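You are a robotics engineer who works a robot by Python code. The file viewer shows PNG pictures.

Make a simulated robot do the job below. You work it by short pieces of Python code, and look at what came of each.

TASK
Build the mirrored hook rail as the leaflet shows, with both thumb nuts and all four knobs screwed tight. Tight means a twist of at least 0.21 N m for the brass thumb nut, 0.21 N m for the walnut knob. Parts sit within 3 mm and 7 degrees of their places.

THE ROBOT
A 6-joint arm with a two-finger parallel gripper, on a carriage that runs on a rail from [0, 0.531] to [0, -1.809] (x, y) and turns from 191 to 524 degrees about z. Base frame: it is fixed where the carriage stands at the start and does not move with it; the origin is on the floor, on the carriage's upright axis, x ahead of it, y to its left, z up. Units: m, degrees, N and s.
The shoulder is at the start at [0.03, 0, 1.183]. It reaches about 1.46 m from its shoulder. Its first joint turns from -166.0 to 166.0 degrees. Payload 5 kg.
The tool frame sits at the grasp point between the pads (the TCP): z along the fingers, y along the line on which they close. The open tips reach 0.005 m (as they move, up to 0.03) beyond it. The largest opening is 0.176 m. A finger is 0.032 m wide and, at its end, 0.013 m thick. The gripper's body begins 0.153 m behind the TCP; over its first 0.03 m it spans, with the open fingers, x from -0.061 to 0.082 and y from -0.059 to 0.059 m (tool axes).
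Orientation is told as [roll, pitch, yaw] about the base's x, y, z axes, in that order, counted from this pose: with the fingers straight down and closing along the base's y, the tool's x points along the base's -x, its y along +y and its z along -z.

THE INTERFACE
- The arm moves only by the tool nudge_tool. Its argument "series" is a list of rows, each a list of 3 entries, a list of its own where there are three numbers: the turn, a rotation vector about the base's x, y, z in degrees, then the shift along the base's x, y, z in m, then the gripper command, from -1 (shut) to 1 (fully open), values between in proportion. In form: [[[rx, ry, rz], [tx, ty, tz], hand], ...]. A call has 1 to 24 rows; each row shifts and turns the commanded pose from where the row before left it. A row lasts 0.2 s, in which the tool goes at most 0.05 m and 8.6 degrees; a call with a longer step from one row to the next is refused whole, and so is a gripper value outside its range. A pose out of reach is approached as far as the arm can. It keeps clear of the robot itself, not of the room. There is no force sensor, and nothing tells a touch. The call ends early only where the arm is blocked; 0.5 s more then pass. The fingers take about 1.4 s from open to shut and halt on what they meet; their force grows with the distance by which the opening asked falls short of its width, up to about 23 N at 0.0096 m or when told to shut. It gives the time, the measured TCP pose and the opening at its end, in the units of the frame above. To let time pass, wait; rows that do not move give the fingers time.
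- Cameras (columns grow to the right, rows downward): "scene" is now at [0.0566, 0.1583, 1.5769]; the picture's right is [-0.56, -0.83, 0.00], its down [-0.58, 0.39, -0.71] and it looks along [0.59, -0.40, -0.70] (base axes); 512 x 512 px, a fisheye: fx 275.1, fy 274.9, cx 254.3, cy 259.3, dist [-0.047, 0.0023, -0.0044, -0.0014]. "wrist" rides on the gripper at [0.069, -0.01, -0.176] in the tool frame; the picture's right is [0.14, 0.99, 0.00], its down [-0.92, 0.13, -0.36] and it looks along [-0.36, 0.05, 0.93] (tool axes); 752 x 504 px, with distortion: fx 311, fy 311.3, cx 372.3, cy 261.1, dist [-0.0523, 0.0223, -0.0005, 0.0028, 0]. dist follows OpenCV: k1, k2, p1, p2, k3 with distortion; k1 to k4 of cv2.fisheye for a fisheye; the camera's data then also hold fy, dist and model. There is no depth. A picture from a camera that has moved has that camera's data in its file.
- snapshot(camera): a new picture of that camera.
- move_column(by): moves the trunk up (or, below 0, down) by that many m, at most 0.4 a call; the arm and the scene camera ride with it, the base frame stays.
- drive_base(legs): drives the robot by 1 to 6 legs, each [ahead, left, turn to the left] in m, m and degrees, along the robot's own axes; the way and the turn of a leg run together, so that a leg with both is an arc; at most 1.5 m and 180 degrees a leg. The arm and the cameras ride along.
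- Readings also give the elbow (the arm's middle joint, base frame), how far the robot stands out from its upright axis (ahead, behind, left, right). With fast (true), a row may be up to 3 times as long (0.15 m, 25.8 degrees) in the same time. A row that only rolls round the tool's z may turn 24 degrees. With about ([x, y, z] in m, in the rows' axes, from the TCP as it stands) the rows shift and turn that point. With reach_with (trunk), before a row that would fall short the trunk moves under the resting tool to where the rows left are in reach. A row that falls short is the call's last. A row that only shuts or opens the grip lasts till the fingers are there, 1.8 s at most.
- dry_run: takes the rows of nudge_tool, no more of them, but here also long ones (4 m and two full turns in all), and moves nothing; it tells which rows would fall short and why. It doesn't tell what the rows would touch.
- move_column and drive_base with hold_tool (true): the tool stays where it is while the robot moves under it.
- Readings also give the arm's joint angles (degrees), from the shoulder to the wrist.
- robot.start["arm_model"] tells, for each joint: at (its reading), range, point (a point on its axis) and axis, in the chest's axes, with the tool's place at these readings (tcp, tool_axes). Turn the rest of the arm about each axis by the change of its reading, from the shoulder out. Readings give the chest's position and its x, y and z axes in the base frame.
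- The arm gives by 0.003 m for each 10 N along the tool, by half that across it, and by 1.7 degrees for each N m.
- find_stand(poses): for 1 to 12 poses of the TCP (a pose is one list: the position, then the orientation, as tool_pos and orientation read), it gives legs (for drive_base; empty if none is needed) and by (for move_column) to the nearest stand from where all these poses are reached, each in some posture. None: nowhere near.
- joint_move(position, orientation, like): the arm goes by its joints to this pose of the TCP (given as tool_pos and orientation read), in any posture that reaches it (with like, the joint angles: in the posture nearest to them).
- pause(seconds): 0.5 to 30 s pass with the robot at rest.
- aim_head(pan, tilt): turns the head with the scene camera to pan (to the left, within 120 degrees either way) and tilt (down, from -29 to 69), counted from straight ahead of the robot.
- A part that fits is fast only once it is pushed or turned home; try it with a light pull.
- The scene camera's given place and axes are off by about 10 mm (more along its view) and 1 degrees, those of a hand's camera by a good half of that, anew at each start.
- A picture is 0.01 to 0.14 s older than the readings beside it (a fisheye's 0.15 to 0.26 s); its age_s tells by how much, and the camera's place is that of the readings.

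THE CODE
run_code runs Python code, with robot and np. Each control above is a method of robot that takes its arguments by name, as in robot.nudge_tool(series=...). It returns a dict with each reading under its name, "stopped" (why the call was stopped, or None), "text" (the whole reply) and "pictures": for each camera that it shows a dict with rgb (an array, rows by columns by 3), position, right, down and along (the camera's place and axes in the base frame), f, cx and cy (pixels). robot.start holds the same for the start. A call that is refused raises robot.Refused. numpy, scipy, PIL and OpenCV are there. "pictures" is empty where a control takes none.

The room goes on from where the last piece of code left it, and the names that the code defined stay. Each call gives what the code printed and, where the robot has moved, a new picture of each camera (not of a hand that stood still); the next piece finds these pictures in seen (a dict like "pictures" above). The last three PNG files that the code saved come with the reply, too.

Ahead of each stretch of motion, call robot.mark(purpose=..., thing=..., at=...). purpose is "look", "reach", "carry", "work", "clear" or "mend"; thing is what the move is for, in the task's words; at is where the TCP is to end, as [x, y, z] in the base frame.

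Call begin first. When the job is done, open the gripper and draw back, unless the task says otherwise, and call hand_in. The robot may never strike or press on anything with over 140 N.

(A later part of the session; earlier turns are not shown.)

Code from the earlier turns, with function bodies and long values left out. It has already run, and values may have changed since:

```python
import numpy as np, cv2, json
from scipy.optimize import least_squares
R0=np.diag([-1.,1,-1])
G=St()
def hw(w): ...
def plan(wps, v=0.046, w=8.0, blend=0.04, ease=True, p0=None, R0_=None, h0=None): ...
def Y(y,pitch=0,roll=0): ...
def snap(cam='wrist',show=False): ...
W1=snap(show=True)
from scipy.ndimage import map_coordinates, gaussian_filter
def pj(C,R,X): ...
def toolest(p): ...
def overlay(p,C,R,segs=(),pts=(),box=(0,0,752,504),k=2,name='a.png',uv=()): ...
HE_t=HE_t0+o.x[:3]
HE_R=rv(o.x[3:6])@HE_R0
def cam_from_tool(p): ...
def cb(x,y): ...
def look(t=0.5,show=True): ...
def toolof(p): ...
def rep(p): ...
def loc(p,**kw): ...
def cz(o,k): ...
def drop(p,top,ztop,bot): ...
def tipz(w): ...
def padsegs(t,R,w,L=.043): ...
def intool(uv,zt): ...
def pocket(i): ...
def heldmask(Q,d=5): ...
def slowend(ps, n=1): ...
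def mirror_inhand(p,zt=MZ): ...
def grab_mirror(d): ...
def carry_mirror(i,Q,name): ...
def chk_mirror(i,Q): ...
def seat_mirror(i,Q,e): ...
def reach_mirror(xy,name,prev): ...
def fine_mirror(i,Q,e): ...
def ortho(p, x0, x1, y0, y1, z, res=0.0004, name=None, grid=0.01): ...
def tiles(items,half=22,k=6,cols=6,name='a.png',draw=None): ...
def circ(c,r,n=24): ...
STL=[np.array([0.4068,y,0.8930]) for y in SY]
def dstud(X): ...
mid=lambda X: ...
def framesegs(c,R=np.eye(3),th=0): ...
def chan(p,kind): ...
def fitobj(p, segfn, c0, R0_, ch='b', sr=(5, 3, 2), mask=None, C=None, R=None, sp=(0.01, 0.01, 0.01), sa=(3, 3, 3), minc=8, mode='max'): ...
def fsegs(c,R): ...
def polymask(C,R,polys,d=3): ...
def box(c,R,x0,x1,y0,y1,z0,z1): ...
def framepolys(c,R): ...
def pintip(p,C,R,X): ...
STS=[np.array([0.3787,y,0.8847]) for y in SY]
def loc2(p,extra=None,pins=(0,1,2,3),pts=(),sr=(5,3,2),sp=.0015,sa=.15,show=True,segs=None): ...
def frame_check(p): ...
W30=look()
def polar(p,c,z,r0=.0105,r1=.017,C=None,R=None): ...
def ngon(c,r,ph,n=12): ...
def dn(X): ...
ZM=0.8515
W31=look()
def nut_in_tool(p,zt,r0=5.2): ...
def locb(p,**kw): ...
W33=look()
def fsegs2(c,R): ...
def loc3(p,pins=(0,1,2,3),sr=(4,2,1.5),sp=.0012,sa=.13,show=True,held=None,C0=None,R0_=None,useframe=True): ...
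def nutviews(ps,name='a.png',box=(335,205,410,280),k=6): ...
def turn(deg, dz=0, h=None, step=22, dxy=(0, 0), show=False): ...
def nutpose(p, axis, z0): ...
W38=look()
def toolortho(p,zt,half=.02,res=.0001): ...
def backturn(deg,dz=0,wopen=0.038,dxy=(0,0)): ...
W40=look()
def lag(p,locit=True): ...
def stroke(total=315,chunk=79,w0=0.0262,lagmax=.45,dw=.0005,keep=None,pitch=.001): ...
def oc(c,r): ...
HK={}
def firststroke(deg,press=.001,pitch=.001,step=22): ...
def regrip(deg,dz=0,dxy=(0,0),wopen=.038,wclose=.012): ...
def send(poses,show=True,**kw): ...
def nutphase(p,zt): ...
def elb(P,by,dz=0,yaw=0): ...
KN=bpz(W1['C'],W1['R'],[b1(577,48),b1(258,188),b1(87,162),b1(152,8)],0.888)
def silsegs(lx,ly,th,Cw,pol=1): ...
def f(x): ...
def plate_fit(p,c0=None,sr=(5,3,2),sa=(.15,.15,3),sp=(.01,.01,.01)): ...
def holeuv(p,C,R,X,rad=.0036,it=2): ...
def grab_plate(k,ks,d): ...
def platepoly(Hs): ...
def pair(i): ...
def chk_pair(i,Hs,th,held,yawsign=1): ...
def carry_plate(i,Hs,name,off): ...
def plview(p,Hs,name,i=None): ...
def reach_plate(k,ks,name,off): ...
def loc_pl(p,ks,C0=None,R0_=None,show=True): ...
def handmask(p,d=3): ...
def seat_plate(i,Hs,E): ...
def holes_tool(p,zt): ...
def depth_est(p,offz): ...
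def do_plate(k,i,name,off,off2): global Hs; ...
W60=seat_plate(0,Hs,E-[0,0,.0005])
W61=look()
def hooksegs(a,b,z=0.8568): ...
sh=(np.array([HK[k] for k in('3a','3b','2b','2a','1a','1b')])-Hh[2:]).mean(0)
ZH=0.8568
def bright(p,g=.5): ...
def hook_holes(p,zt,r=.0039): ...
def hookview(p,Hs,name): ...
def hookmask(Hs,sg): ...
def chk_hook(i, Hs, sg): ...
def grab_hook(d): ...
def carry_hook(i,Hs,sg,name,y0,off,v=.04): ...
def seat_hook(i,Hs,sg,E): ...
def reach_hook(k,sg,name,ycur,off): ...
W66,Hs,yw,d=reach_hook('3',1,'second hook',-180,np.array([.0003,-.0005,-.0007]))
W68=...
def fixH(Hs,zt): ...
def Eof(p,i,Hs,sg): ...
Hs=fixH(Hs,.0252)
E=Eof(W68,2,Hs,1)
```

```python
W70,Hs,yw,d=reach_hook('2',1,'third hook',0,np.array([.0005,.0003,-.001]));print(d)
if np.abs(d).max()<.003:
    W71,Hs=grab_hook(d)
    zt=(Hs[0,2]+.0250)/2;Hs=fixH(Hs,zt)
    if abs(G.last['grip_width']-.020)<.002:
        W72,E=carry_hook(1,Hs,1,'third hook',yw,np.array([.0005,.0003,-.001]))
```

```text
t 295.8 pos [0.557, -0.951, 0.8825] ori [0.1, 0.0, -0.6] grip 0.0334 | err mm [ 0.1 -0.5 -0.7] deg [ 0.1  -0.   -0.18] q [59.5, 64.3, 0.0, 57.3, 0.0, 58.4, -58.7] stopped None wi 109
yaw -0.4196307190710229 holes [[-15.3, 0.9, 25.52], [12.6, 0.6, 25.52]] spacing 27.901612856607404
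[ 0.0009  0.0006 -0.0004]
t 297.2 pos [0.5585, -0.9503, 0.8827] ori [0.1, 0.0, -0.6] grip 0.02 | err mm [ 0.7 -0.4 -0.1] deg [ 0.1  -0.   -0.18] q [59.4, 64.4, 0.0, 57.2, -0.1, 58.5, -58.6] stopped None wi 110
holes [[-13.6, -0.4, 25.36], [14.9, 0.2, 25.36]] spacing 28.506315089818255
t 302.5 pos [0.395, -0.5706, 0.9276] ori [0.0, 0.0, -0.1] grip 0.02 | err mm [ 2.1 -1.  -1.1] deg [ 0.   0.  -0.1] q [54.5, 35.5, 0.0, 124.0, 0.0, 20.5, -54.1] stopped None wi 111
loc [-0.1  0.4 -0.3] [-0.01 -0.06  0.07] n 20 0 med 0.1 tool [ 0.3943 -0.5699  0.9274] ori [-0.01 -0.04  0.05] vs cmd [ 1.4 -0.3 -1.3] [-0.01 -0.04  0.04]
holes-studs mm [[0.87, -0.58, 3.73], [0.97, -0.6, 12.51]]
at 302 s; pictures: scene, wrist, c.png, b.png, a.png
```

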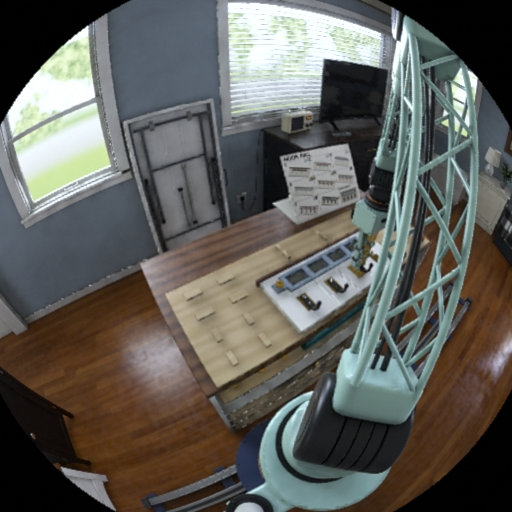

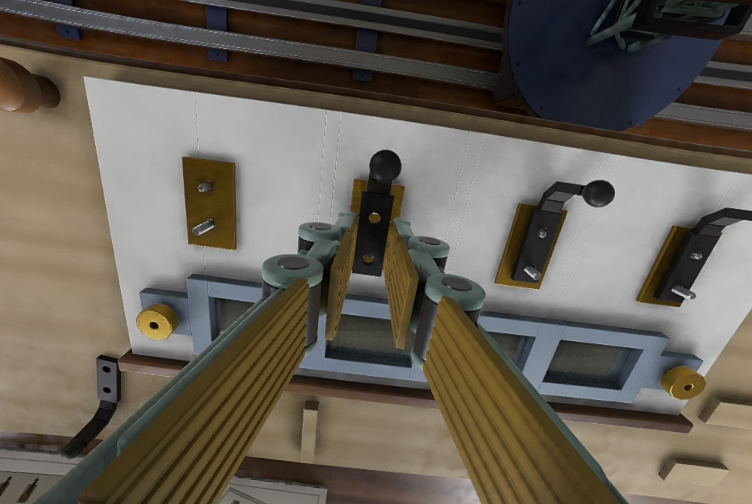

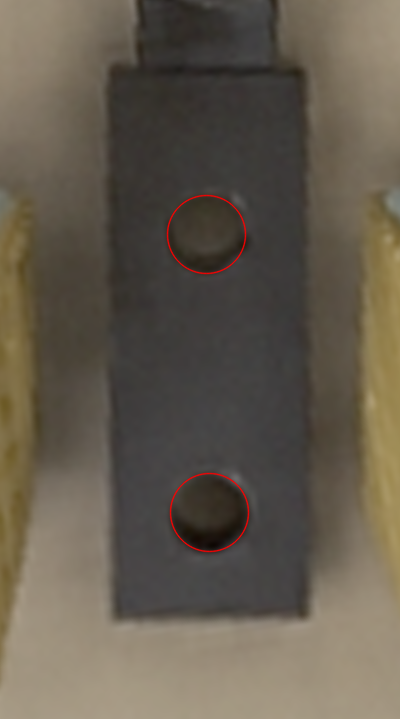

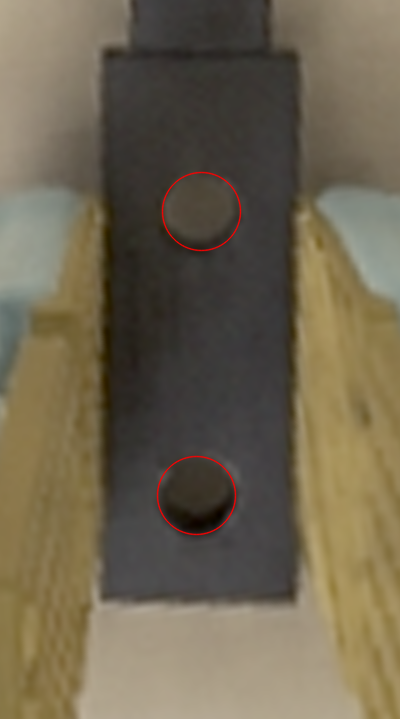

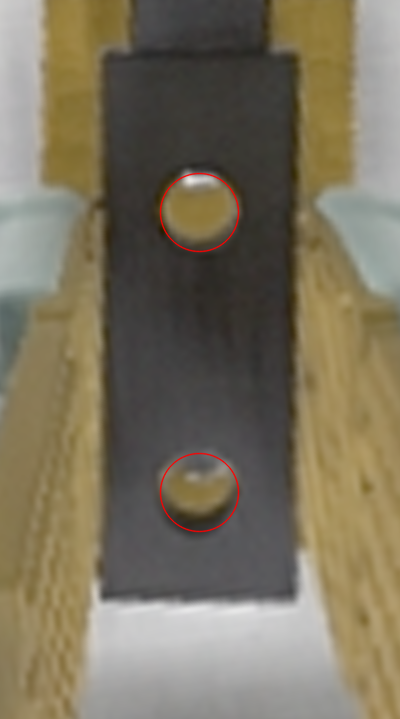

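```python
W73=seat_hook(1,Hs,1,E*[.5,.3,1])
if 1 in G.hooks:
    W74,Hs,yw,d=reach_hook('4',-1,'fourth hook',0,np.array([.0005,0,-.001]));print(d)
```

```text
t 304.7 pos [0.3934, -0.5706, 0.907] ori [0.0, 0.1, -0.1] grip 0.02 | err mm [ 1.  -1.2  0.8] deg [ 0.   0.1 -0.1] q [54.5, 37.4, 0.0, 124.3, -0.3, 18.4, -53.8] stopped None wi 112
loc [-0.9  0.3 -1.2] [-0.05 -0.05  0.04] n 21 0 med 0.1 tool [ 0.3929 -0.5697  0.9057] ori [-0.03  0.08 -0.03] vs cmd [ 0.5 -0.3 -0.5] [-0.03  0.08 -0.03]
holes-studs mm [[-0.62, -0.43, -18.01], [-0.52, -0.41, -9.17]]
gap mm 0.7596172454870124
t 306.3 pos [0.3932, -0.5697, 0.9063] ori [0.0, 0.2, -0.2] grip 0.0337 | err mm [ 0.8 -0.3 -1.4] deg [ 0.   0.2 -0.2] q [54.5, 37.3, 0.0, 124.3, -0.5, 18.6, -53.5] stopped None wi 113
t 311.2 pos [0.5891, -0.8135, 0.8822] ori [-0.2, 0.0, -10.7] grip 0.0332 | err mm [ 0.2 -0.7 -1. ] deg [-0.2   0.04  0.11] q [53.5, 55.8, 0.0, 78.4, -0.2, 45.6, -42.4] stopped None wi 114
yaw -10.806679710726993 holes [[-14.6, -0.1, 25.28], [14.4, -0.6, 25.28]] spacing 29.004310024546342
[ 0.     -0.0003 -0.0002]
at 311 s; pictures: scene, wrist, b.png, c.png
```

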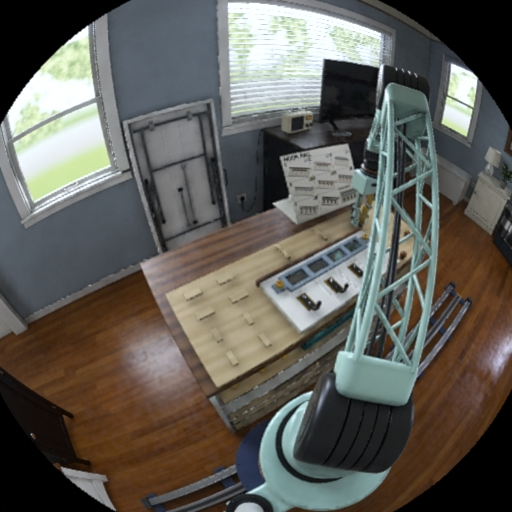

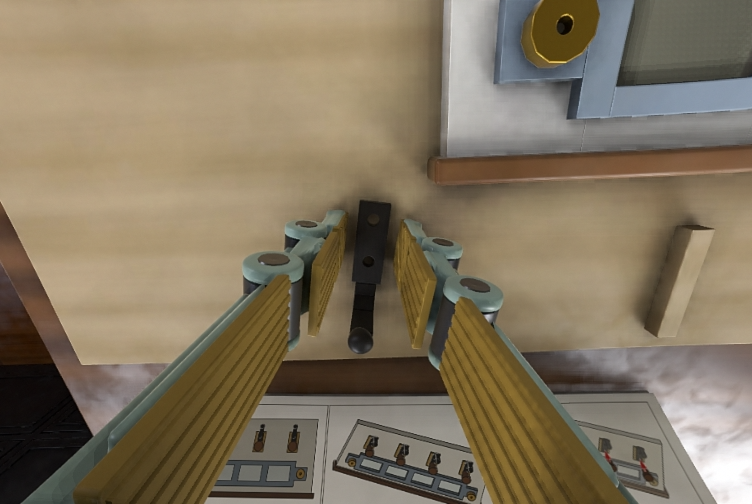

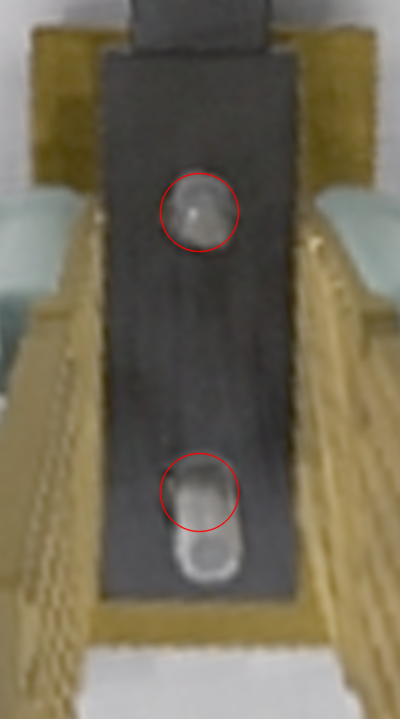

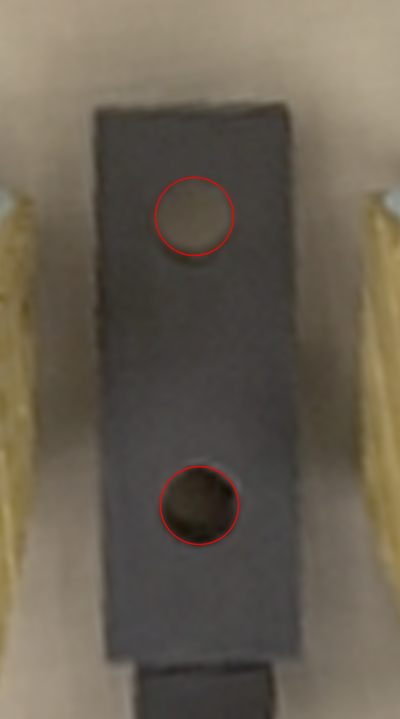

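```python
W75,Hs=grab_hook(d+[.0003,0,0])
Hs=fixH(Hs,.0250)
if abs(G.last['grip_width']-.020)<.002:
    W76,E=carry_hook(0,Hs,-1,'fourth hook',yw,np.array([.0005,-.0003,-.001]))
    print(hook_holes(W76,.025)*1000)
```

```text
t 313.1 pos [0.5899, -0.8125, 0.8809] ori [-0.2, 0.0, -10.7] grip 0.0204 | err mm [ 0.7  0.6 -2.1] deg [-0.2   0.04  0.11] q [53.4, 55.8, 0.0, 78.3, -0.2, 45.7, -42.4] stopped None wi 115
holes [[-13.8, -0.2, 24.58], [14.9, -0.1, 24.58]] spacing 28.700174215499107
t 319.8 pos [0.3934, -0.6886, 0.927] ori [0.0, 0.3, -179.7] grip 0.0204 | err mm [ 1.6  0.4 -1.5] deg [ 0.  -0.3  0.3] q [60.2, 40.0, 0.0, 111.1, 0.6, 28.7, 119.3] stopped None wi 116
loc [ 0.1 -0.2 -0.4] [-0.03  0.1   0.03] n 18 0 med 0.11 tool [ 0.3929 -0.6887  0.9277] ori [   0.01    0.21 -179.68] vs cmd [ 1.1  0.2 -0.8] [-0.01 -0.21  0.32]
holes-studs mm [[0.59, 0.66, 4.3], [0.69, 0.5, 12.99]]
[[-13.5  -0.2  25. ]
 [ 14.7  -0.3  25. ]]
at 320 s; pictures: scene, wrist, b.png, a.png
```

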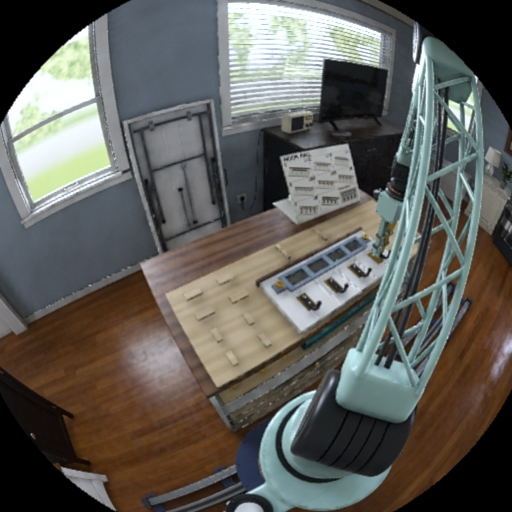

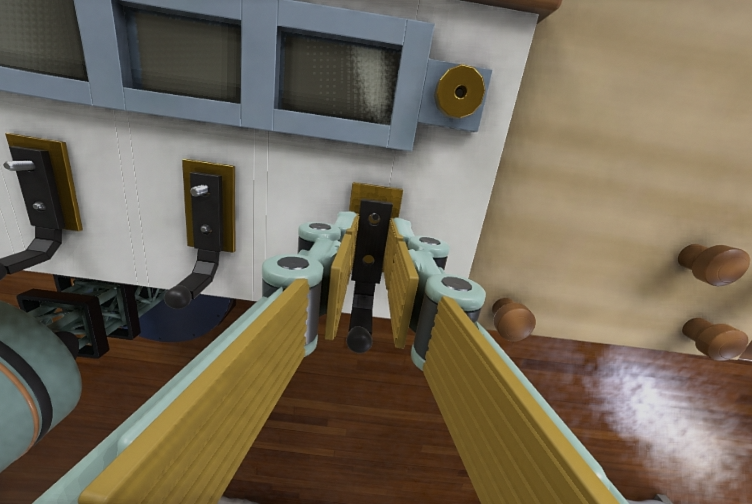

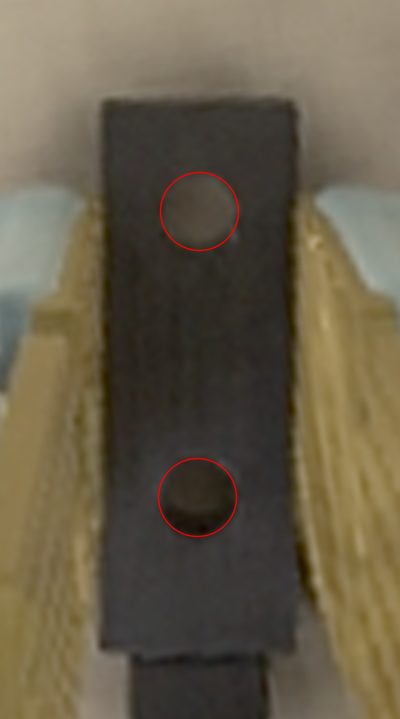

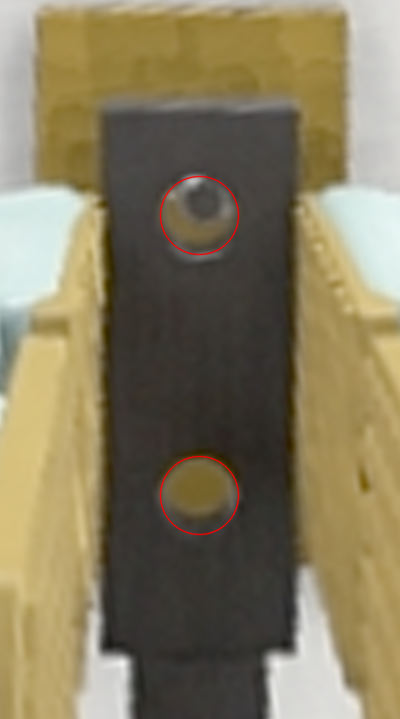

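```python
W77=seat_hook(0,Hs,-1,E*[.6,.8,1])
_=loc3(W77,pins=[]);_=loc3(W60,pins=[])
W56b=G.pics[96];print(W56b['t'])
def knobprof(c,prof): return [circ([c[0],c[1],ZM+h],r,32) for h,r in prof]
prof=[(0,.010),(.018,.010),(.022,.016),(.032,.016),(.038,.009)]
KXY=[np.array([k[0],k[1],ZM+.02]) for k in KN]
it=[(W1,KXY[0]),(W30,KXY[0]),(W31,KXY[0]),(W33,KXY[0]),(W60,KXY[0]),(W56b,KXY[0]),(W1,KXY[1]),(W30,KXY[1]),(W76,KXY[1]),(W76,KXY[3]),(W1,KXY[2]),(W61,KXY[2])]
ck=tiles(it,half=48,k=4,cols=4,draw=lambda X:knobprof(X,prof))
```

```text
t 322.2 pos [0.3911, -0.6891, 0.905] ori [0.0, 0.1, -179.6] grip 0.0204 | err mm [-0.3  0.4 -0.4] deg [ 0.  -0.1  0.4] q [60.3, 41.7, 0.0, 111.3, 0.3, 26.9, 119.5] stopped None wi 117
loc [0.8 0.2 0.2] [-0.05  0.06 -0.02] n 15 0 med 0.11 tool [ 0.3918 -0.6892  0.9056] ori [   0.04    0.06 -179.67] vs cmd [0.4 0.2 0.2] [-0.04 -0.06  0.33]
holes-studs mm [[-0.57, 0.13, -17.9], [-0.47, -0.03, -9.13]]
gap mm 0.8646335066020442
t 323.8 pos [0.391, -0.6892, 0.9049] ori [0.1, 0.1, -180.1] grip 0.0331 | err mm [-0.4  0.3 -2. ] deg [-0.1 -0.1 -0.1] q [60.3, 41.7, 0.0, 111.3, 0.2, 26.9, 119.9] stopped None wi 118
loc [0.9 0.2 0.2] [-0.    0.11  0.11] n 15 0 med 0.13 tool [ 0.3917 -0.6892  0.9054] ori [   0.04   -0.02 -179.92] vs cmd [ 0.3  0.2 -1.5] [-0.04  0.02  0.07]
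loc [-0.8  0.2 -0.4] [-0.08 -0.1   0.08] n 19 0 med 0.08 tool [ 0.3921 -0.6883  0.9027] ori [-0.25 -0.09  0.07] vs cmd [0.5 2.1 0.7] [-0.25 -0.09  0.07]
246.5
at 324 s; pictures: scene, wrist, b.png, c.png, a.png
```

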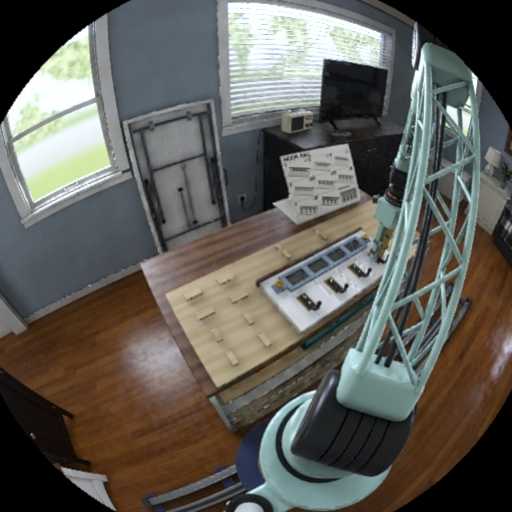

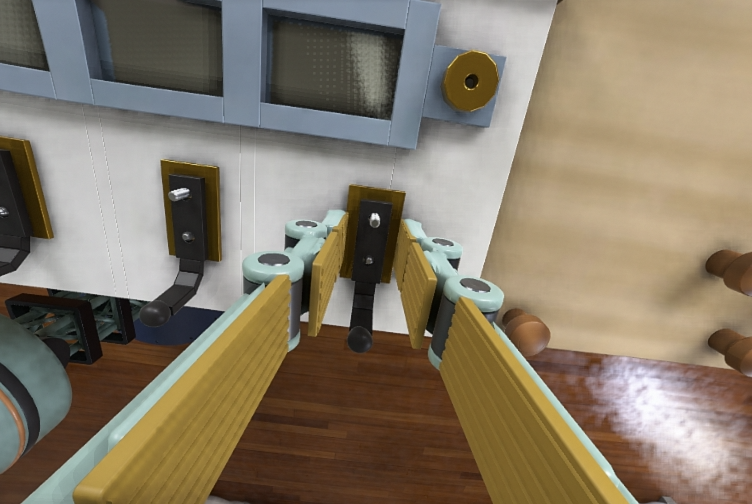

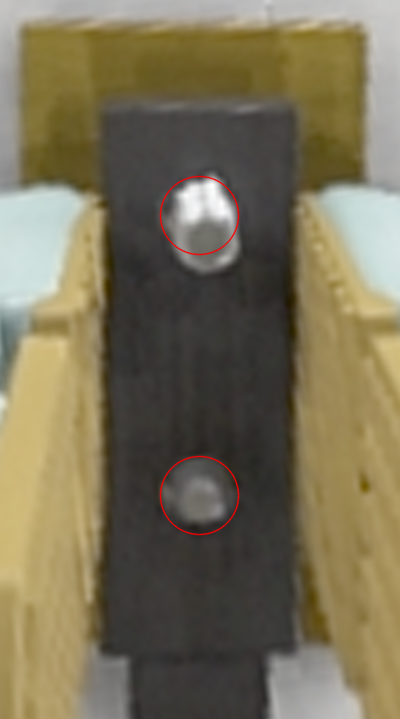

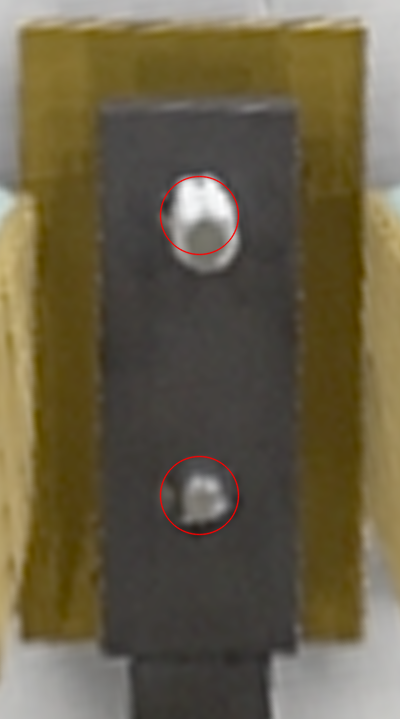

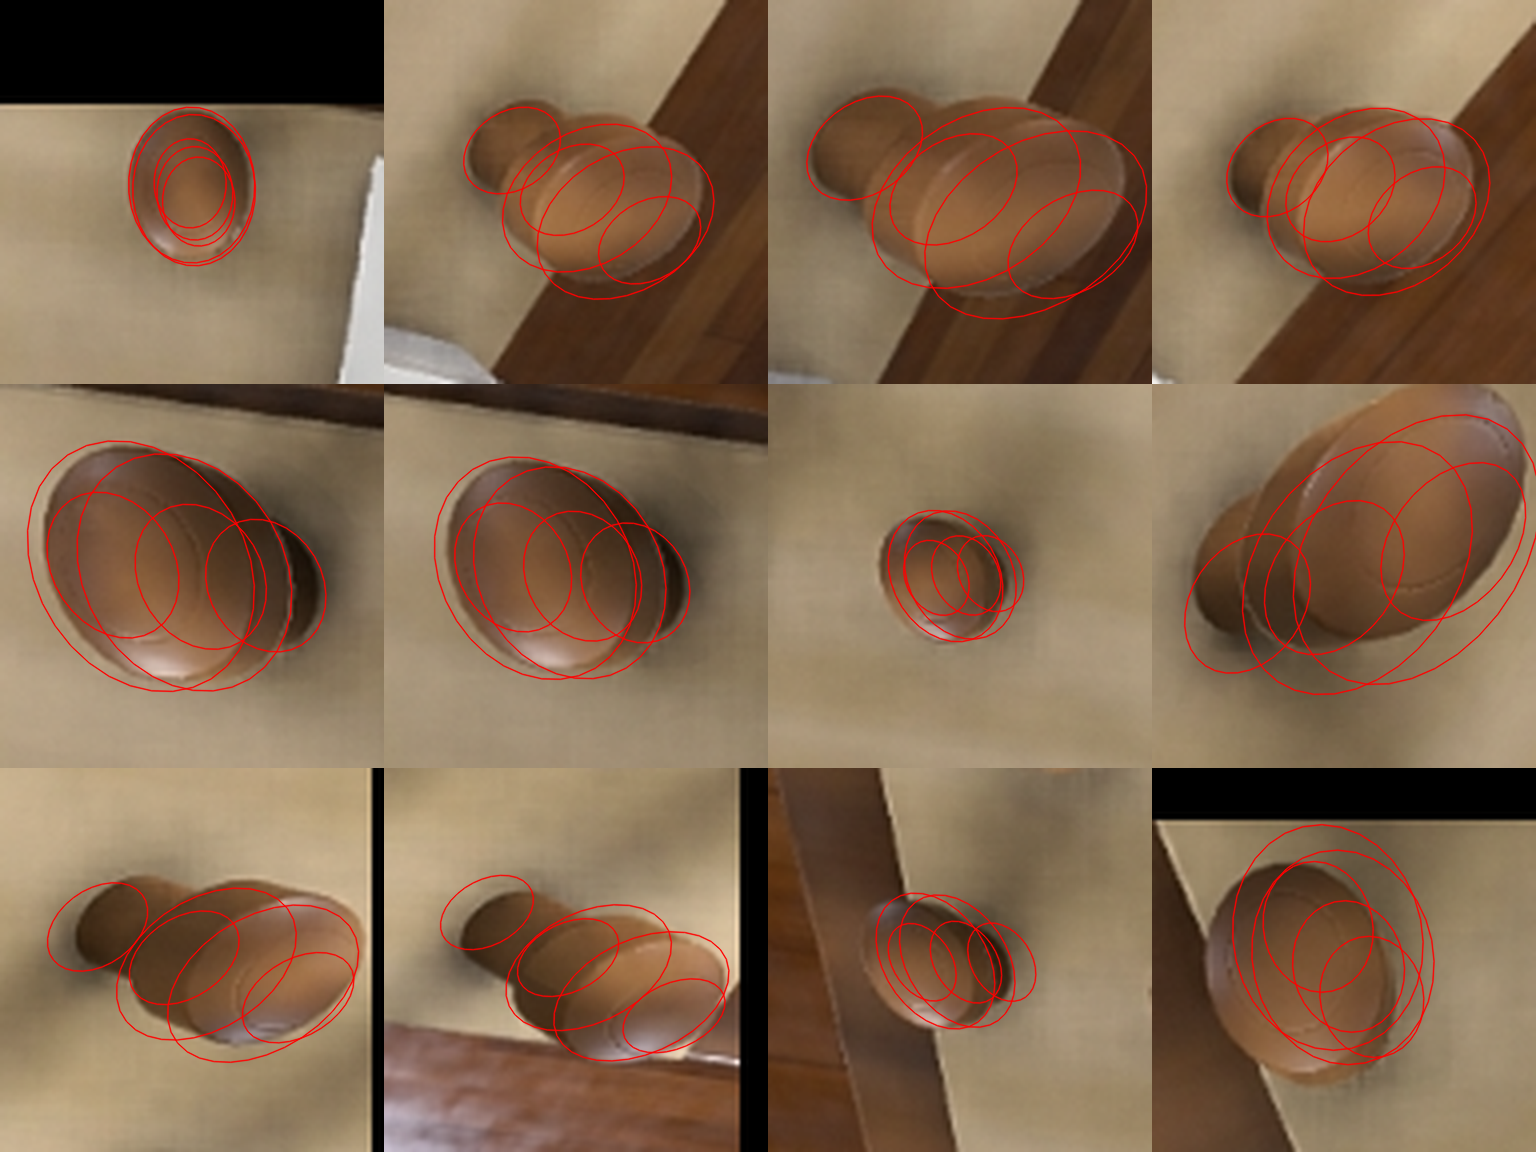

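```python
from scipy.spatial import ConvexHull
def khulls(C,R,c,Rk,s_):
    rs,rh,h1,h2,h3,rt=s_
    def cc(h,r): return pj(C,R,c+circ([0,0,h],r,48)[:-1]@Rk.T)
    A=np.vstack([cc(0,rs),cc(h1,rs)]);B=np.vstack([cc(h1,rh),cc(h2,rh),cc(h3,rt)])
    return [(P,ConvexHull(P)) for P in(A,B)]
def ksd(H,u): return np.min([(u@h.equations[:,:2].T+h.equations[:,2]).max(1) for P,h in H],0)
def kedges(p,H,srch,mask=None):
    if 'lab' not in p: p['lab']=cv2.cvtColor(p['rgb'],cv2.COLOR_RGB2LAB).astype(np.float32)
    out=[];ss=np.arange(-srch-1,srch+1.01,.25)
    for k,(P,h) in enumerate(H):
        for sx,eq in zip(h.simplices,h.equations):
            a,b=P[sx[0]],P[sx[1]];n=max(1,int(np.linalg.norm(b-a)/2.5))
            for f in (np.arange(n)+.5)/n:
                u=a+f*(b-a)
                if not(4<u[0]<747 and 4<u[1]<499) or ksd([H[1-k]],u[None])[0]<1.5: continue
                if mask is not None and mask[int(u[1]),int(u[0])]: continue
                pr=np.array([map_coordinates(p['lab'][...,c],(u+ss[:,None]*eq[:2])[:,::-1].T,order=1,mode='nearest') for c in range(3)])
                g=np.zeros(len(ss));g[3:-3]=np.linalg.norm((pr[:,6:]-pr[:,:-6])*np.array([1,2,2])[:,None],axis=0);j=g.argmax()
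                if g[j]<9 or j<4 or j>len(g)-5: continue
                w=np.clip(g[j-3:j+4]-.5*g[j],0,None);out.append(u+eq[:2]*(w@ss[j-3:j+4])/w.sum())
    return np.array(out).reshape(-1,2)
KS=np.array([.0095,.015,.021,.031,.035,.009])
KP=np.array([[.3328,-.8145],[.4015,-.9585],[.4005,-1.0385],[.3385,-.9975]])
W61['C']=cam_from_tool(W61)[0]+sh
views=[(W1,0),(W30,0),(W31,0),(W33,0),(W60,0),(W56b,0),(W76,0),(W77,0),(W1,1),(W30,1),(W76,1),(W77,1),(W31,1),(W1,2),(W61,2),(W76,3),(W77,3),(W1,3),(W38,0),(W40,0),(W38,1)]
x=np.r_[KS,KP.ravel()]
for srch in (5,3,2,1.5):
    OB=[(p,k,kedges(p,khulls(p['C'],p['R'],np.array([*x[6+2*k:8+2*k],ZM]),np.eye(3),x[:6]),srch,handmask(p))) for p,k in views]
    f=lambda x:np.concatenate([ksd(khulls(p['C'],p['R'],np.array([*x[6+2*k:8+2*k],ZM]),np.eye(3),x[:6]),u) for p,k,u in OB if len(u)])
    o=least_squares(f,x,x_scale=1e-3,loss='cauchy',f_scale=.5,diff_step=1e-4,max_nfev=15);x=o.x
print(x,np.median(np.abs(o.fun)));KS=x[:6];KP=x[6:].reshape(4,2)
prof=[(0,KS[0]),(KS[2],KS[1]),(KS[3],KS[1]),(KS[4],KS[5])]
KXY=[np.array([k[0],k[1],ZM+.02]) for k in KP]
it=[(W30,KXY[0]),(W31,KXY[0]),(W60,KXY[0]),(W30,KXY[1]),(W76,KXY[1]),(W76,KXY[3]),(W1,KXY[2]),(W61,KXY[2])]
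ck=tiles(it,half=48,k=4,cols=4,draw=lambda X:knobprof(X,prof))
```

```text
Traceback (most recent call last):
  File "code100", line 32, in <module>
    o=least_squares(f,x,x_scale=1e-3,loss='cauchy',f_scale=.5,diff_step=1e-4,max_nfev=15);x=o.x
  File "code100", line 31, in <lambda>
    f=lambda x:np.concatenate([ksd(khulls(p['C'],p['R'],np.array([*x[6+2*k:8+2*k],ZM]),np.eye(3),x[:6]),u) for p,k,u in OB if len(u)])
                                   ~~~~~~^^^^^^^^^^^^^^^^^^^^^^^^^^^^^^^^^^^^^^^^^^^^^^^^^^^^^^^^^^^^^^
  File "code100", line 7, in khulls
    return [(P,ConvexHull(P)) for P in(A,B)]
               ~~~~~~~~~~^^^
scipy.spatial._qhull.QhullError: QH6154 Qhull precision error: Initial simplex is flat (facet 1 is coplanar with the interior point)

While executing:  | qhull i Qt
Options selected for Qhull 2020.2.r 2020/08/31:
  run-id 1299296047  incidence  Qtriangulate  _pre-merge  _zero-centrum
  _max-width 1.6e+28  Error-roundoff 1.3e+13  _one-merge 6.5e+13
  _near-inside 3.3e+14  Visible-distance 2.6e+13  U-max-coplanar 2.6e+13
  Width-outside 5.2e+13  _wide-facet 1.6e+14  _maxoutside 7.9e+13

The input to qhull appears to be less than 2 dimensional, or a
computation has overflowed.

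Qhull could not construct a clearly convex simplex from points:
- p98(v3): 2.1e+11 2.1e+11
- p133(v2): 1.6e+28 -5.5e+27
- p134(v1): -2.3e+08 1.1e+08

The center point is coplanar with a facet, or a vertex is coplanar
with a neighboring facet.  The maximum round off error for
computing distances is 1.3e+13.  The center point, facets and distances
to the center point are as follows:

center point 5.287e+27 -1.83e+27

facet p133 p134 distance=    0
facet p98 p134 distance= -5e+27
facet p98 p133 distance= -2.7e+11

These points either have a maximum or minimum x-coordinate, or
they maximize the determinant for k coordinates.  Trial points
are first selected from points that maximize a coordinate.

The min and max coordinates for each dimension are:
  0:  -2.317e+08  1.586e+28  difference= 1.586e+28
  1:  -5.489e+27  2.066e+11  difference= 5.489e+27

If the input should be full dimensional, you have several options that
may determine an initial simplex:
  - use 'QJ'  to joggle the input and make it full dimensional
  - use 'QbB' to scale the points to the unit cube
  - use 'QR0' to randomly rotate the input for different maximum points
  - use 'Qs'  to search all points for the initial simplex
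  - use 'En'  to specify a maximum roundoff error less than 1.3e+13.
  - trace execution with 'T3' to see the determinant for each point.

If the input is lower dimensional:
  - use 'QJ' to joggle the input and make it full dimensional
  - use 'Qbk:0Bk:0' to delete coordinate k from the input.  You should
    pick the coordinate with the least range.  The hull will have the
    correct topology.
  - determine the flat containing the points, rotate the points
    into a coordinate plane, and delete the other coordinates.
  - add one or more points to make the input full dimensional.
at 324 s; pictures: none, as the robot has not moved
```

```python
x0=np.r_[.0095,.015,.021,.031,.035,.009,.3328,-.8145,.4015,-.9585,.4005,-1.0385,.3385,-.9975];x=x0.copy()
rob=lambda e:np.sign(e)*np.sqrt(np.log1p(e*e))
for srch in (5,3,2,1.5):
    OB=[(p,k,kedges(p,khulls(p['C'],p['R'],np.array([*x[6+2*k:8+2*k],ZM]),np.eye(3),x[:6]),srch,handmask(p))) for p,k in views]
    def f(d):
        x=x0+d*1e-3
        return np.r_[rob(np.concatenate([ksd(khulls(p['C'],p['R'],np.array([*x[6+2*k:8+2*k],ZM]),np.eye(3),x[:6]),u) for p,k,u in OB if len(u)])/.7),d/2]
    o=least_squares(f,(x-x0)*1e3,bounds=(-6,6),max_nfev=12);x=x0+o.x*1e-3
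print(x,np.median(np.abs(o.fun)));KS=x[:6];KP=x[6:].reshape(4,2)
prof=[(0,KS[0]),(KS[2],KS[1]),(KS[3],KS[1]),(KS[4],KS[5])]
KXY=[np.array([k[0],k[1],ZM+.02]) for k in KP]
it=[(W30,KXY[0]),(W31,KXY[0]),(W60,KXY[0]),(W30,KXY[1]),(W76,KXY[1]),(W76,KXY[3]),(W1,KXY[2]),(W61,KXY[2])]
ck=tiles(it,half=48,k=4,cols=4,draw=lambda X:knobprof(X,prof))
```

```text
[ 0.0102  0.0153  0.0185  0.0285  0.0337  0.0079  0.3318 -0.8157  0.4029 -0.9598  0.4012 -1.0414  0.3371 -0.9989] 0.4117851720658928
at 324 s; pictures: a.png
```

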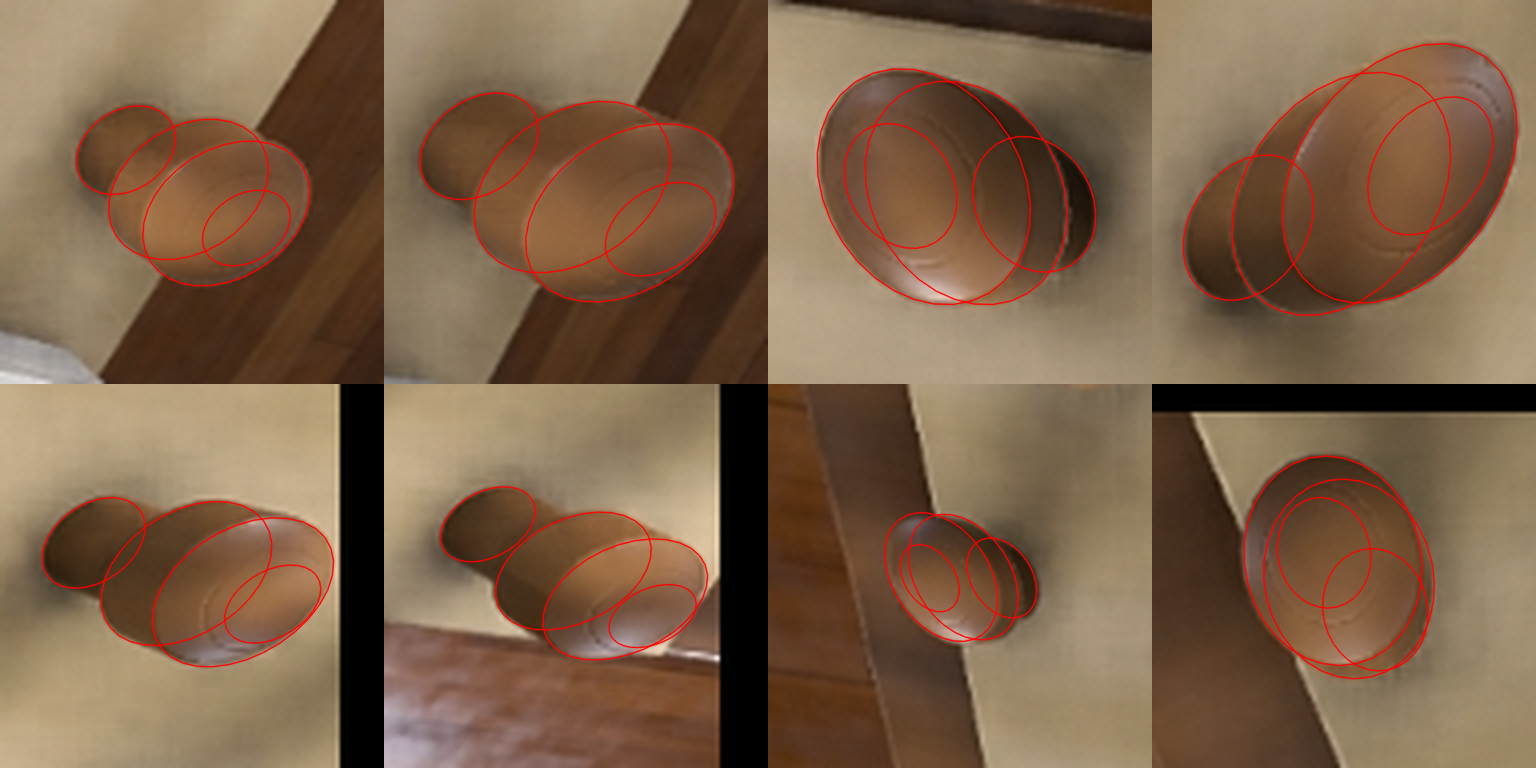

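```python
KS=np.array([.0101,.0152,.0183,.0284,.0325,.009]);KZ=0.0440   # knob's foot in tool z
def knob_in_tool(p,zb,c0=(0,0),sr=(4,2,1.5),fitz=False,mask=None):
    Rk=R0;x=np.array([c0[0],c0[1],zb]);m=handmask(p,1) if mask is None else mask
    for srch in sr:
        u=kedges(p,khulls(HE_t,HE_R,x,Rk,KS),srch,m);x0=x.copy()
        f=lambda d:np.r_[rob(ksd(khulls(HE_t,HE_R,x0+d*1e-3,Rk,KS),u)/.5),d[:2]/5,(x0[2]+d[2]*1e-3-zb)/(.003 if fitz else .00005)]
        o=least_squares(f,np.zeros(3),max_nfev=15);x=x0+o.x*1e-3
    p['ku']=u;return x
def knobview(p,x,name):
    S=[(c[j],c[j+1]) for h,r in((KS[2],KS[1]),(KS[3],KS[1])) for c in [circ(x-[0,0,h],r,32)] for j in range(32)]
    overlay(p,HE_t,HE_R,segs=S,box=(325,200,420,290),k=6,name=name)
def reach_knob(k,name,y0,y1,off,v=.04,zt=.985):
    tg=np.array([*KP[k],ZM+KZ])-off
    robot.mark(purpose='reach',thing=name,at=[*KP[k],ZM+KZ])
    f=lambda u:Y(y0+(y1-y0)*u);a=np.array([G.p[0],G.p[1],zt]);b=np.array([tg[0],tg[1],zt])
    send(plan([(G.p+[0,0,.035],None,hw(.042)),(a,f(.08),hw(.048)),((a+b)/2,f(.5)),(b,f(1))],v=v,w=8.4,blend=.025),show=False)
    send(slowend(plan([(tg+[0,0,.02],),(tg,)],v=.025,blend=0)),show=False)
    p=look();zb=toolest(p)[0][2]-ZM;x=knob_in_tool(p,zb);print('knob in tool',x*1000,'free z',knob_in_tool(p,zb,x[:2],fitz=True)*1000);knobview(p,x,'c.png')
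    return p,x
W78,kx=reach_knob(0,'first knob',-180,-90,np.array([.0004,0,-.001]),zt=.975)
```

```text
t 329.0 pos [0.3321, -0.8165, 0.8962] ori [-0.2, 0.0, -90.0] grip 0.0474 | err mm [ 0.7 -0.7 -0.3] deg [-0.   0.2 -0. ] q [68.3, 47.0, 0.0, 98.8, -0.3, 34.2, 22.3] stopped None wi 119
knob in tool [-0.3629 -0.4492 44.2147] free z [ 0.0827 -0.496  42.8252]
at 329 s; pictures: scene, wrist, c.png
```

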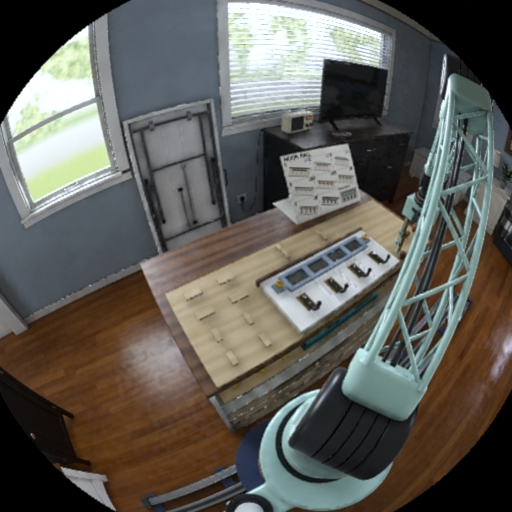

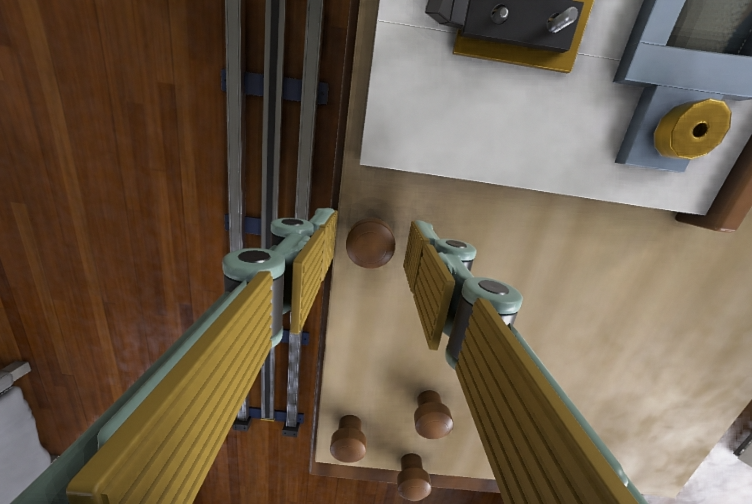

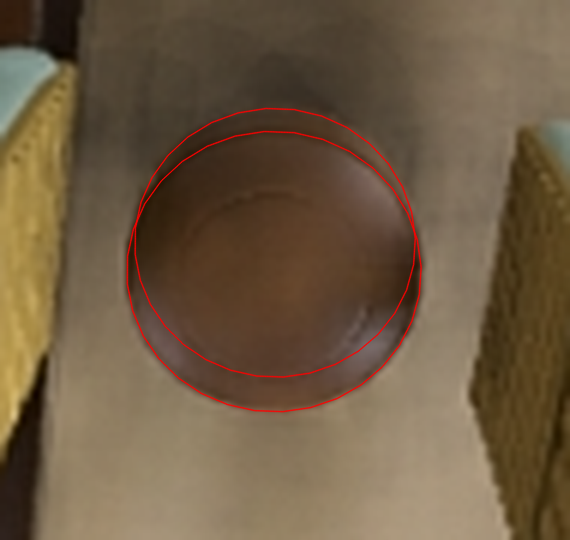

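```python
def grab_knob(x):
    p1=G.p+G.R@np.array([x[0]*.7,x[1]*.7,0])
    send([(p1,G.R,hw(0.036)),(p1,G.R,-1),(p1,G.R,-1)],show=False)
    p=look();zb=(toolest(p)[0][2]-ZM+x[2])/2;x=knob_in_tool(p,zb);print('knob in tool',x*1000);knobview(p,x,'b.png');return p,x
def knobmask(x): return heldmask(np.vstack([circ(x-[0,0,h],r,12) for h,r in((0,.01),(.018,.0155),(.029,.0155))]),3)
def chk_knob(i,x,show=True):
    p=look();t,R=loc3(p,pins=[],held=knobmask(x),show=show);x2=knob_in_tool(p,x[2],x[:2],sr=(2,1.5));e=t+R@x2-STL[i]
    print('knob in tool',np.round(x2*1000,2),'foot-stud mm',np.round(e*1000,2));return p,e,x2
def carry_knob(i,x,name,y0,y1,y2,off,v=.042,zt=.993):
    tg=STL[i]+[0,0,.003+x[2]]-Y(y2)@[x[0],x[1],0]-off
    robot.mark(purpose='carry',thing=name,at=(STL[i]+[0,0,.034]).tolist())
    f=lambda u:Y(y0+(y1-y0)*u);a=np.array([G.p[0],G.p[1],zt]);b=np.array([tg[0],tg[1],zt])
    ps=plan([(G.p+[0,0,.035],f(.02)),(a,f(.1)),((a+b)/2,f(.55)),(b,f(1))],v=v,w=8.4,blend=.025);print(len(ps))
    send(ps,show=False)
    send(slowend(plan([(tg+[0,0,.015],Y(y2)),(tg,)],v=.014,w=8,blend=0)),show=False);G.yaw=y2
    p,e,x2=chk_knob(i,x);knobview(p,x2,'a.png');return p,e,x2
W79,kx=grab_knob(kx)
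if abs(G.last['grip_width']-.030)<.0025:
    W80,e,kx2=carry_knob(3,kx,'first knob',-90,95,131,np.array([.0002,-.0005,-.0005]))
```

```text
t 330.6 pos [0.3321, -0.8165, 0.8959] ori [-0.2, 0.0, -90.0] grip 0.0306 | err mm [ 1.  -0.4 -0.6] deg [-0.   0.2 -0. ] q [68.3, 47.0, 0.0, 98.8, -0.3, 34.2, 22.3] stopped None wi 120
knob in tool [-0.6568 -0.1682 44.0684]
24
t 338.9 pos [0.4082, -0.3284, 0.9403] ori [-0.2, 0.1, 131.3] grip 0.0306 | err mm [ 1.3  1.  -0.7] deg [ 0.06 -0.22  0.3 ] q [35.2, 28.5, 0.0, 143.7, 0.4, 7.8, -166.4] stopped None wi 121
loc [-0.7 -0.2 -0.8] [ 0.02  0.11 -0.02] n 14 0 med 0.08 tool [ 0.4068 -0.3286  0.9393] ori [ -0.07  -0.   131.25] vs cmd [-0.1  0.7 -1.7] [ 0.05 -0.05  0.25]
knob in tool [-0.44  0.1  44.06] foot-stud mm [-0.35  0.98  1.73]
at 339 s; pictures: scene, wrist, b.png, a.png
```

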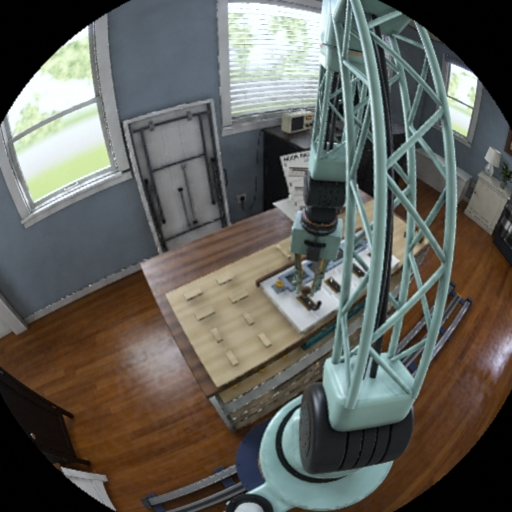

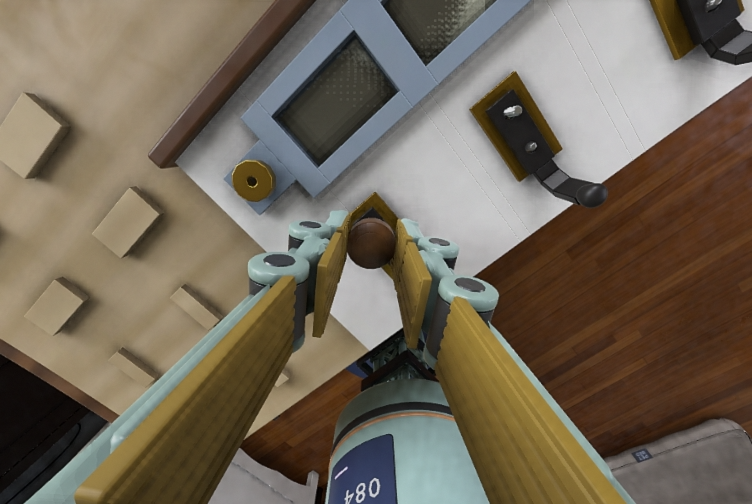

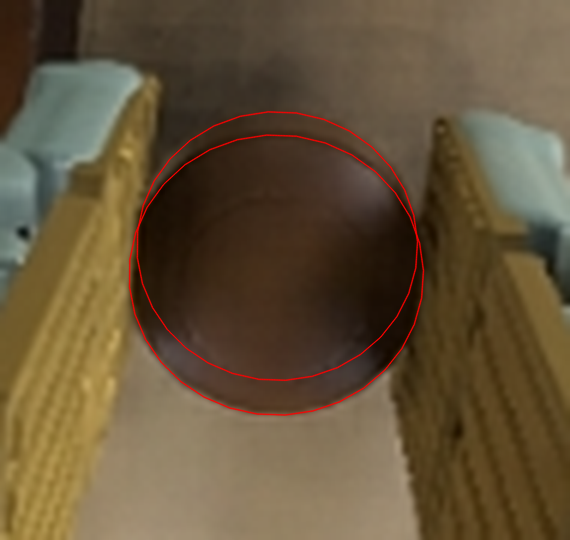

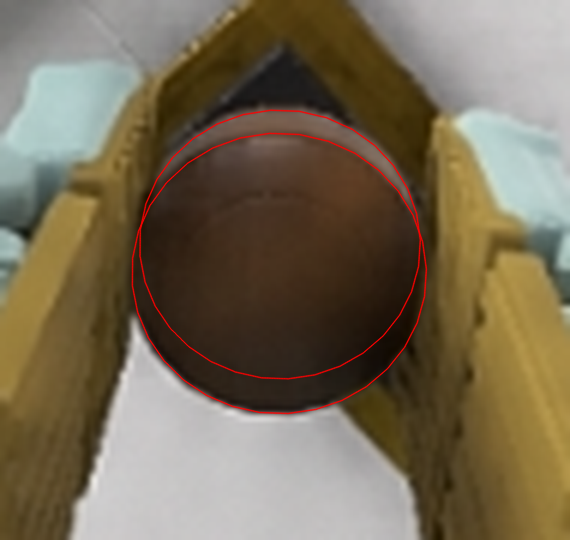

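```python
p0=G.p.copy();d=np.array([-e[0],-e[1],0])*.9
send([(p0+d+[0,0,-z],G.R,G.h) for z in (0,.0015,.004,.0065,.0088)],show=False)
W81,e,kx2=chk_knob(3,kx)
```

```text
t 340.7 pos [0.4077, -0.3302, 0.9312] ori [-0.1, 0.0, 131.3] grip 0.0306 | err mm [ 0.5  0.1 -1. ] deg [ 0.07 -0.08  0.3 ] q [35.2, 29.5, 0.0, 143.7, 0.3, 6.8, -166.3] stopped None wi 122
loc [-0.3 -0.6 -0.2] [ 0.07  0.09 -0.01] n 13 0 med 0.08 tool [ 0.4076 -0.3298  0.9308] ori [ -0.04  -0.02 131.26] vs cmd [ 0.4  0.4 -1.4] [ 0.05 -0.01  0.25]
knob in tool [-0.45 -0.35 44.07] foot-stud mm [ 0.74  0.09 -6.76]
at 341 s; pictures: scene, wrist
```

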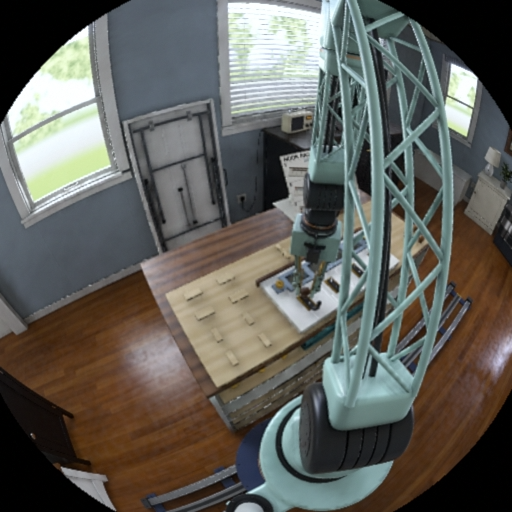

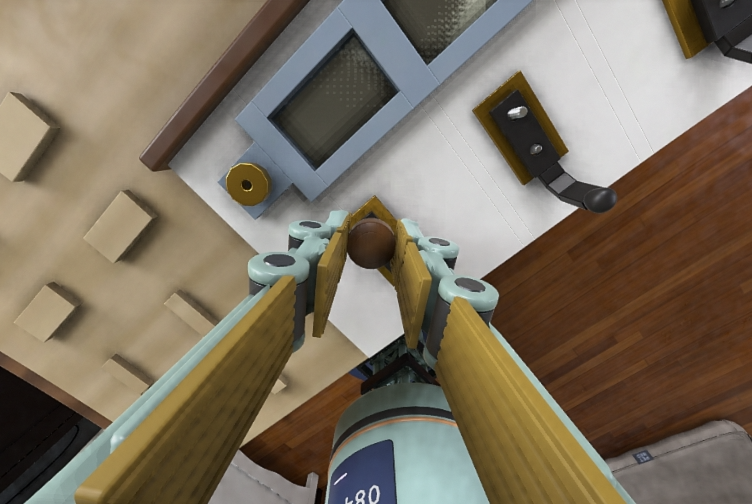

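```python
p0=G.p.copy()
send([(p0+[-.0004,0,-z],G.R,G.h) for z in (.0015,.003)],show=False)
W82,e,kx2=chk_knob(3,kx)
```

```text
t 341.8 pos [0.4091, -0.3297, 0.9303] ori [-0.2, 0.1, 131.3] grip 0.0306 | err mm [2.3 0.6 1.1] deg [ 0.06 -0.22  0.3 ] q [35.2, 29.7, 0.0, 143.8, 0.5, 6.4, -166.5] stopped None wi 123
loc [-1.2  0.  -1.6] [0.04 0.12 0.01] n 13 0 med 0.1 tool [ 0.407  -0.3298  0.929 ] ori [ -0.1    0.04 131.25] vs cmd [ 0.2  0.5 -0.3] [ 0.03 -0.1   0.24]
knob in tool [-0.53 -0.31 44.06] foot-stud mm [ 0.18  0.17 -8.61]
at 342 s; pictures: scene, wrist
```

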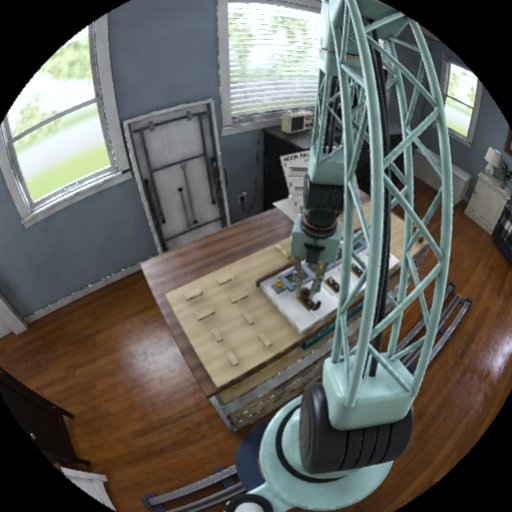

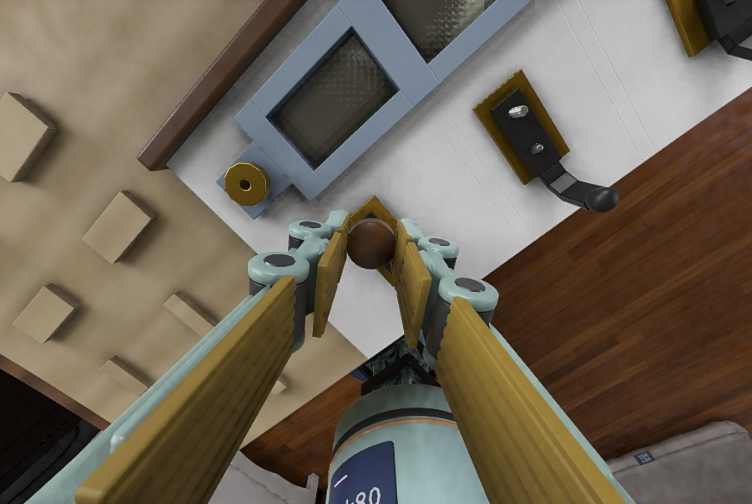

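```python
p=snap()
from PIL import Image
Image.fromarray(p['rgb']).save('a.png')
print(KS)
```

```text
[0.0101 0.0152 0.0183 0.0284 0.0325 0.009 ]
at 342 s; pictures: a.png
```

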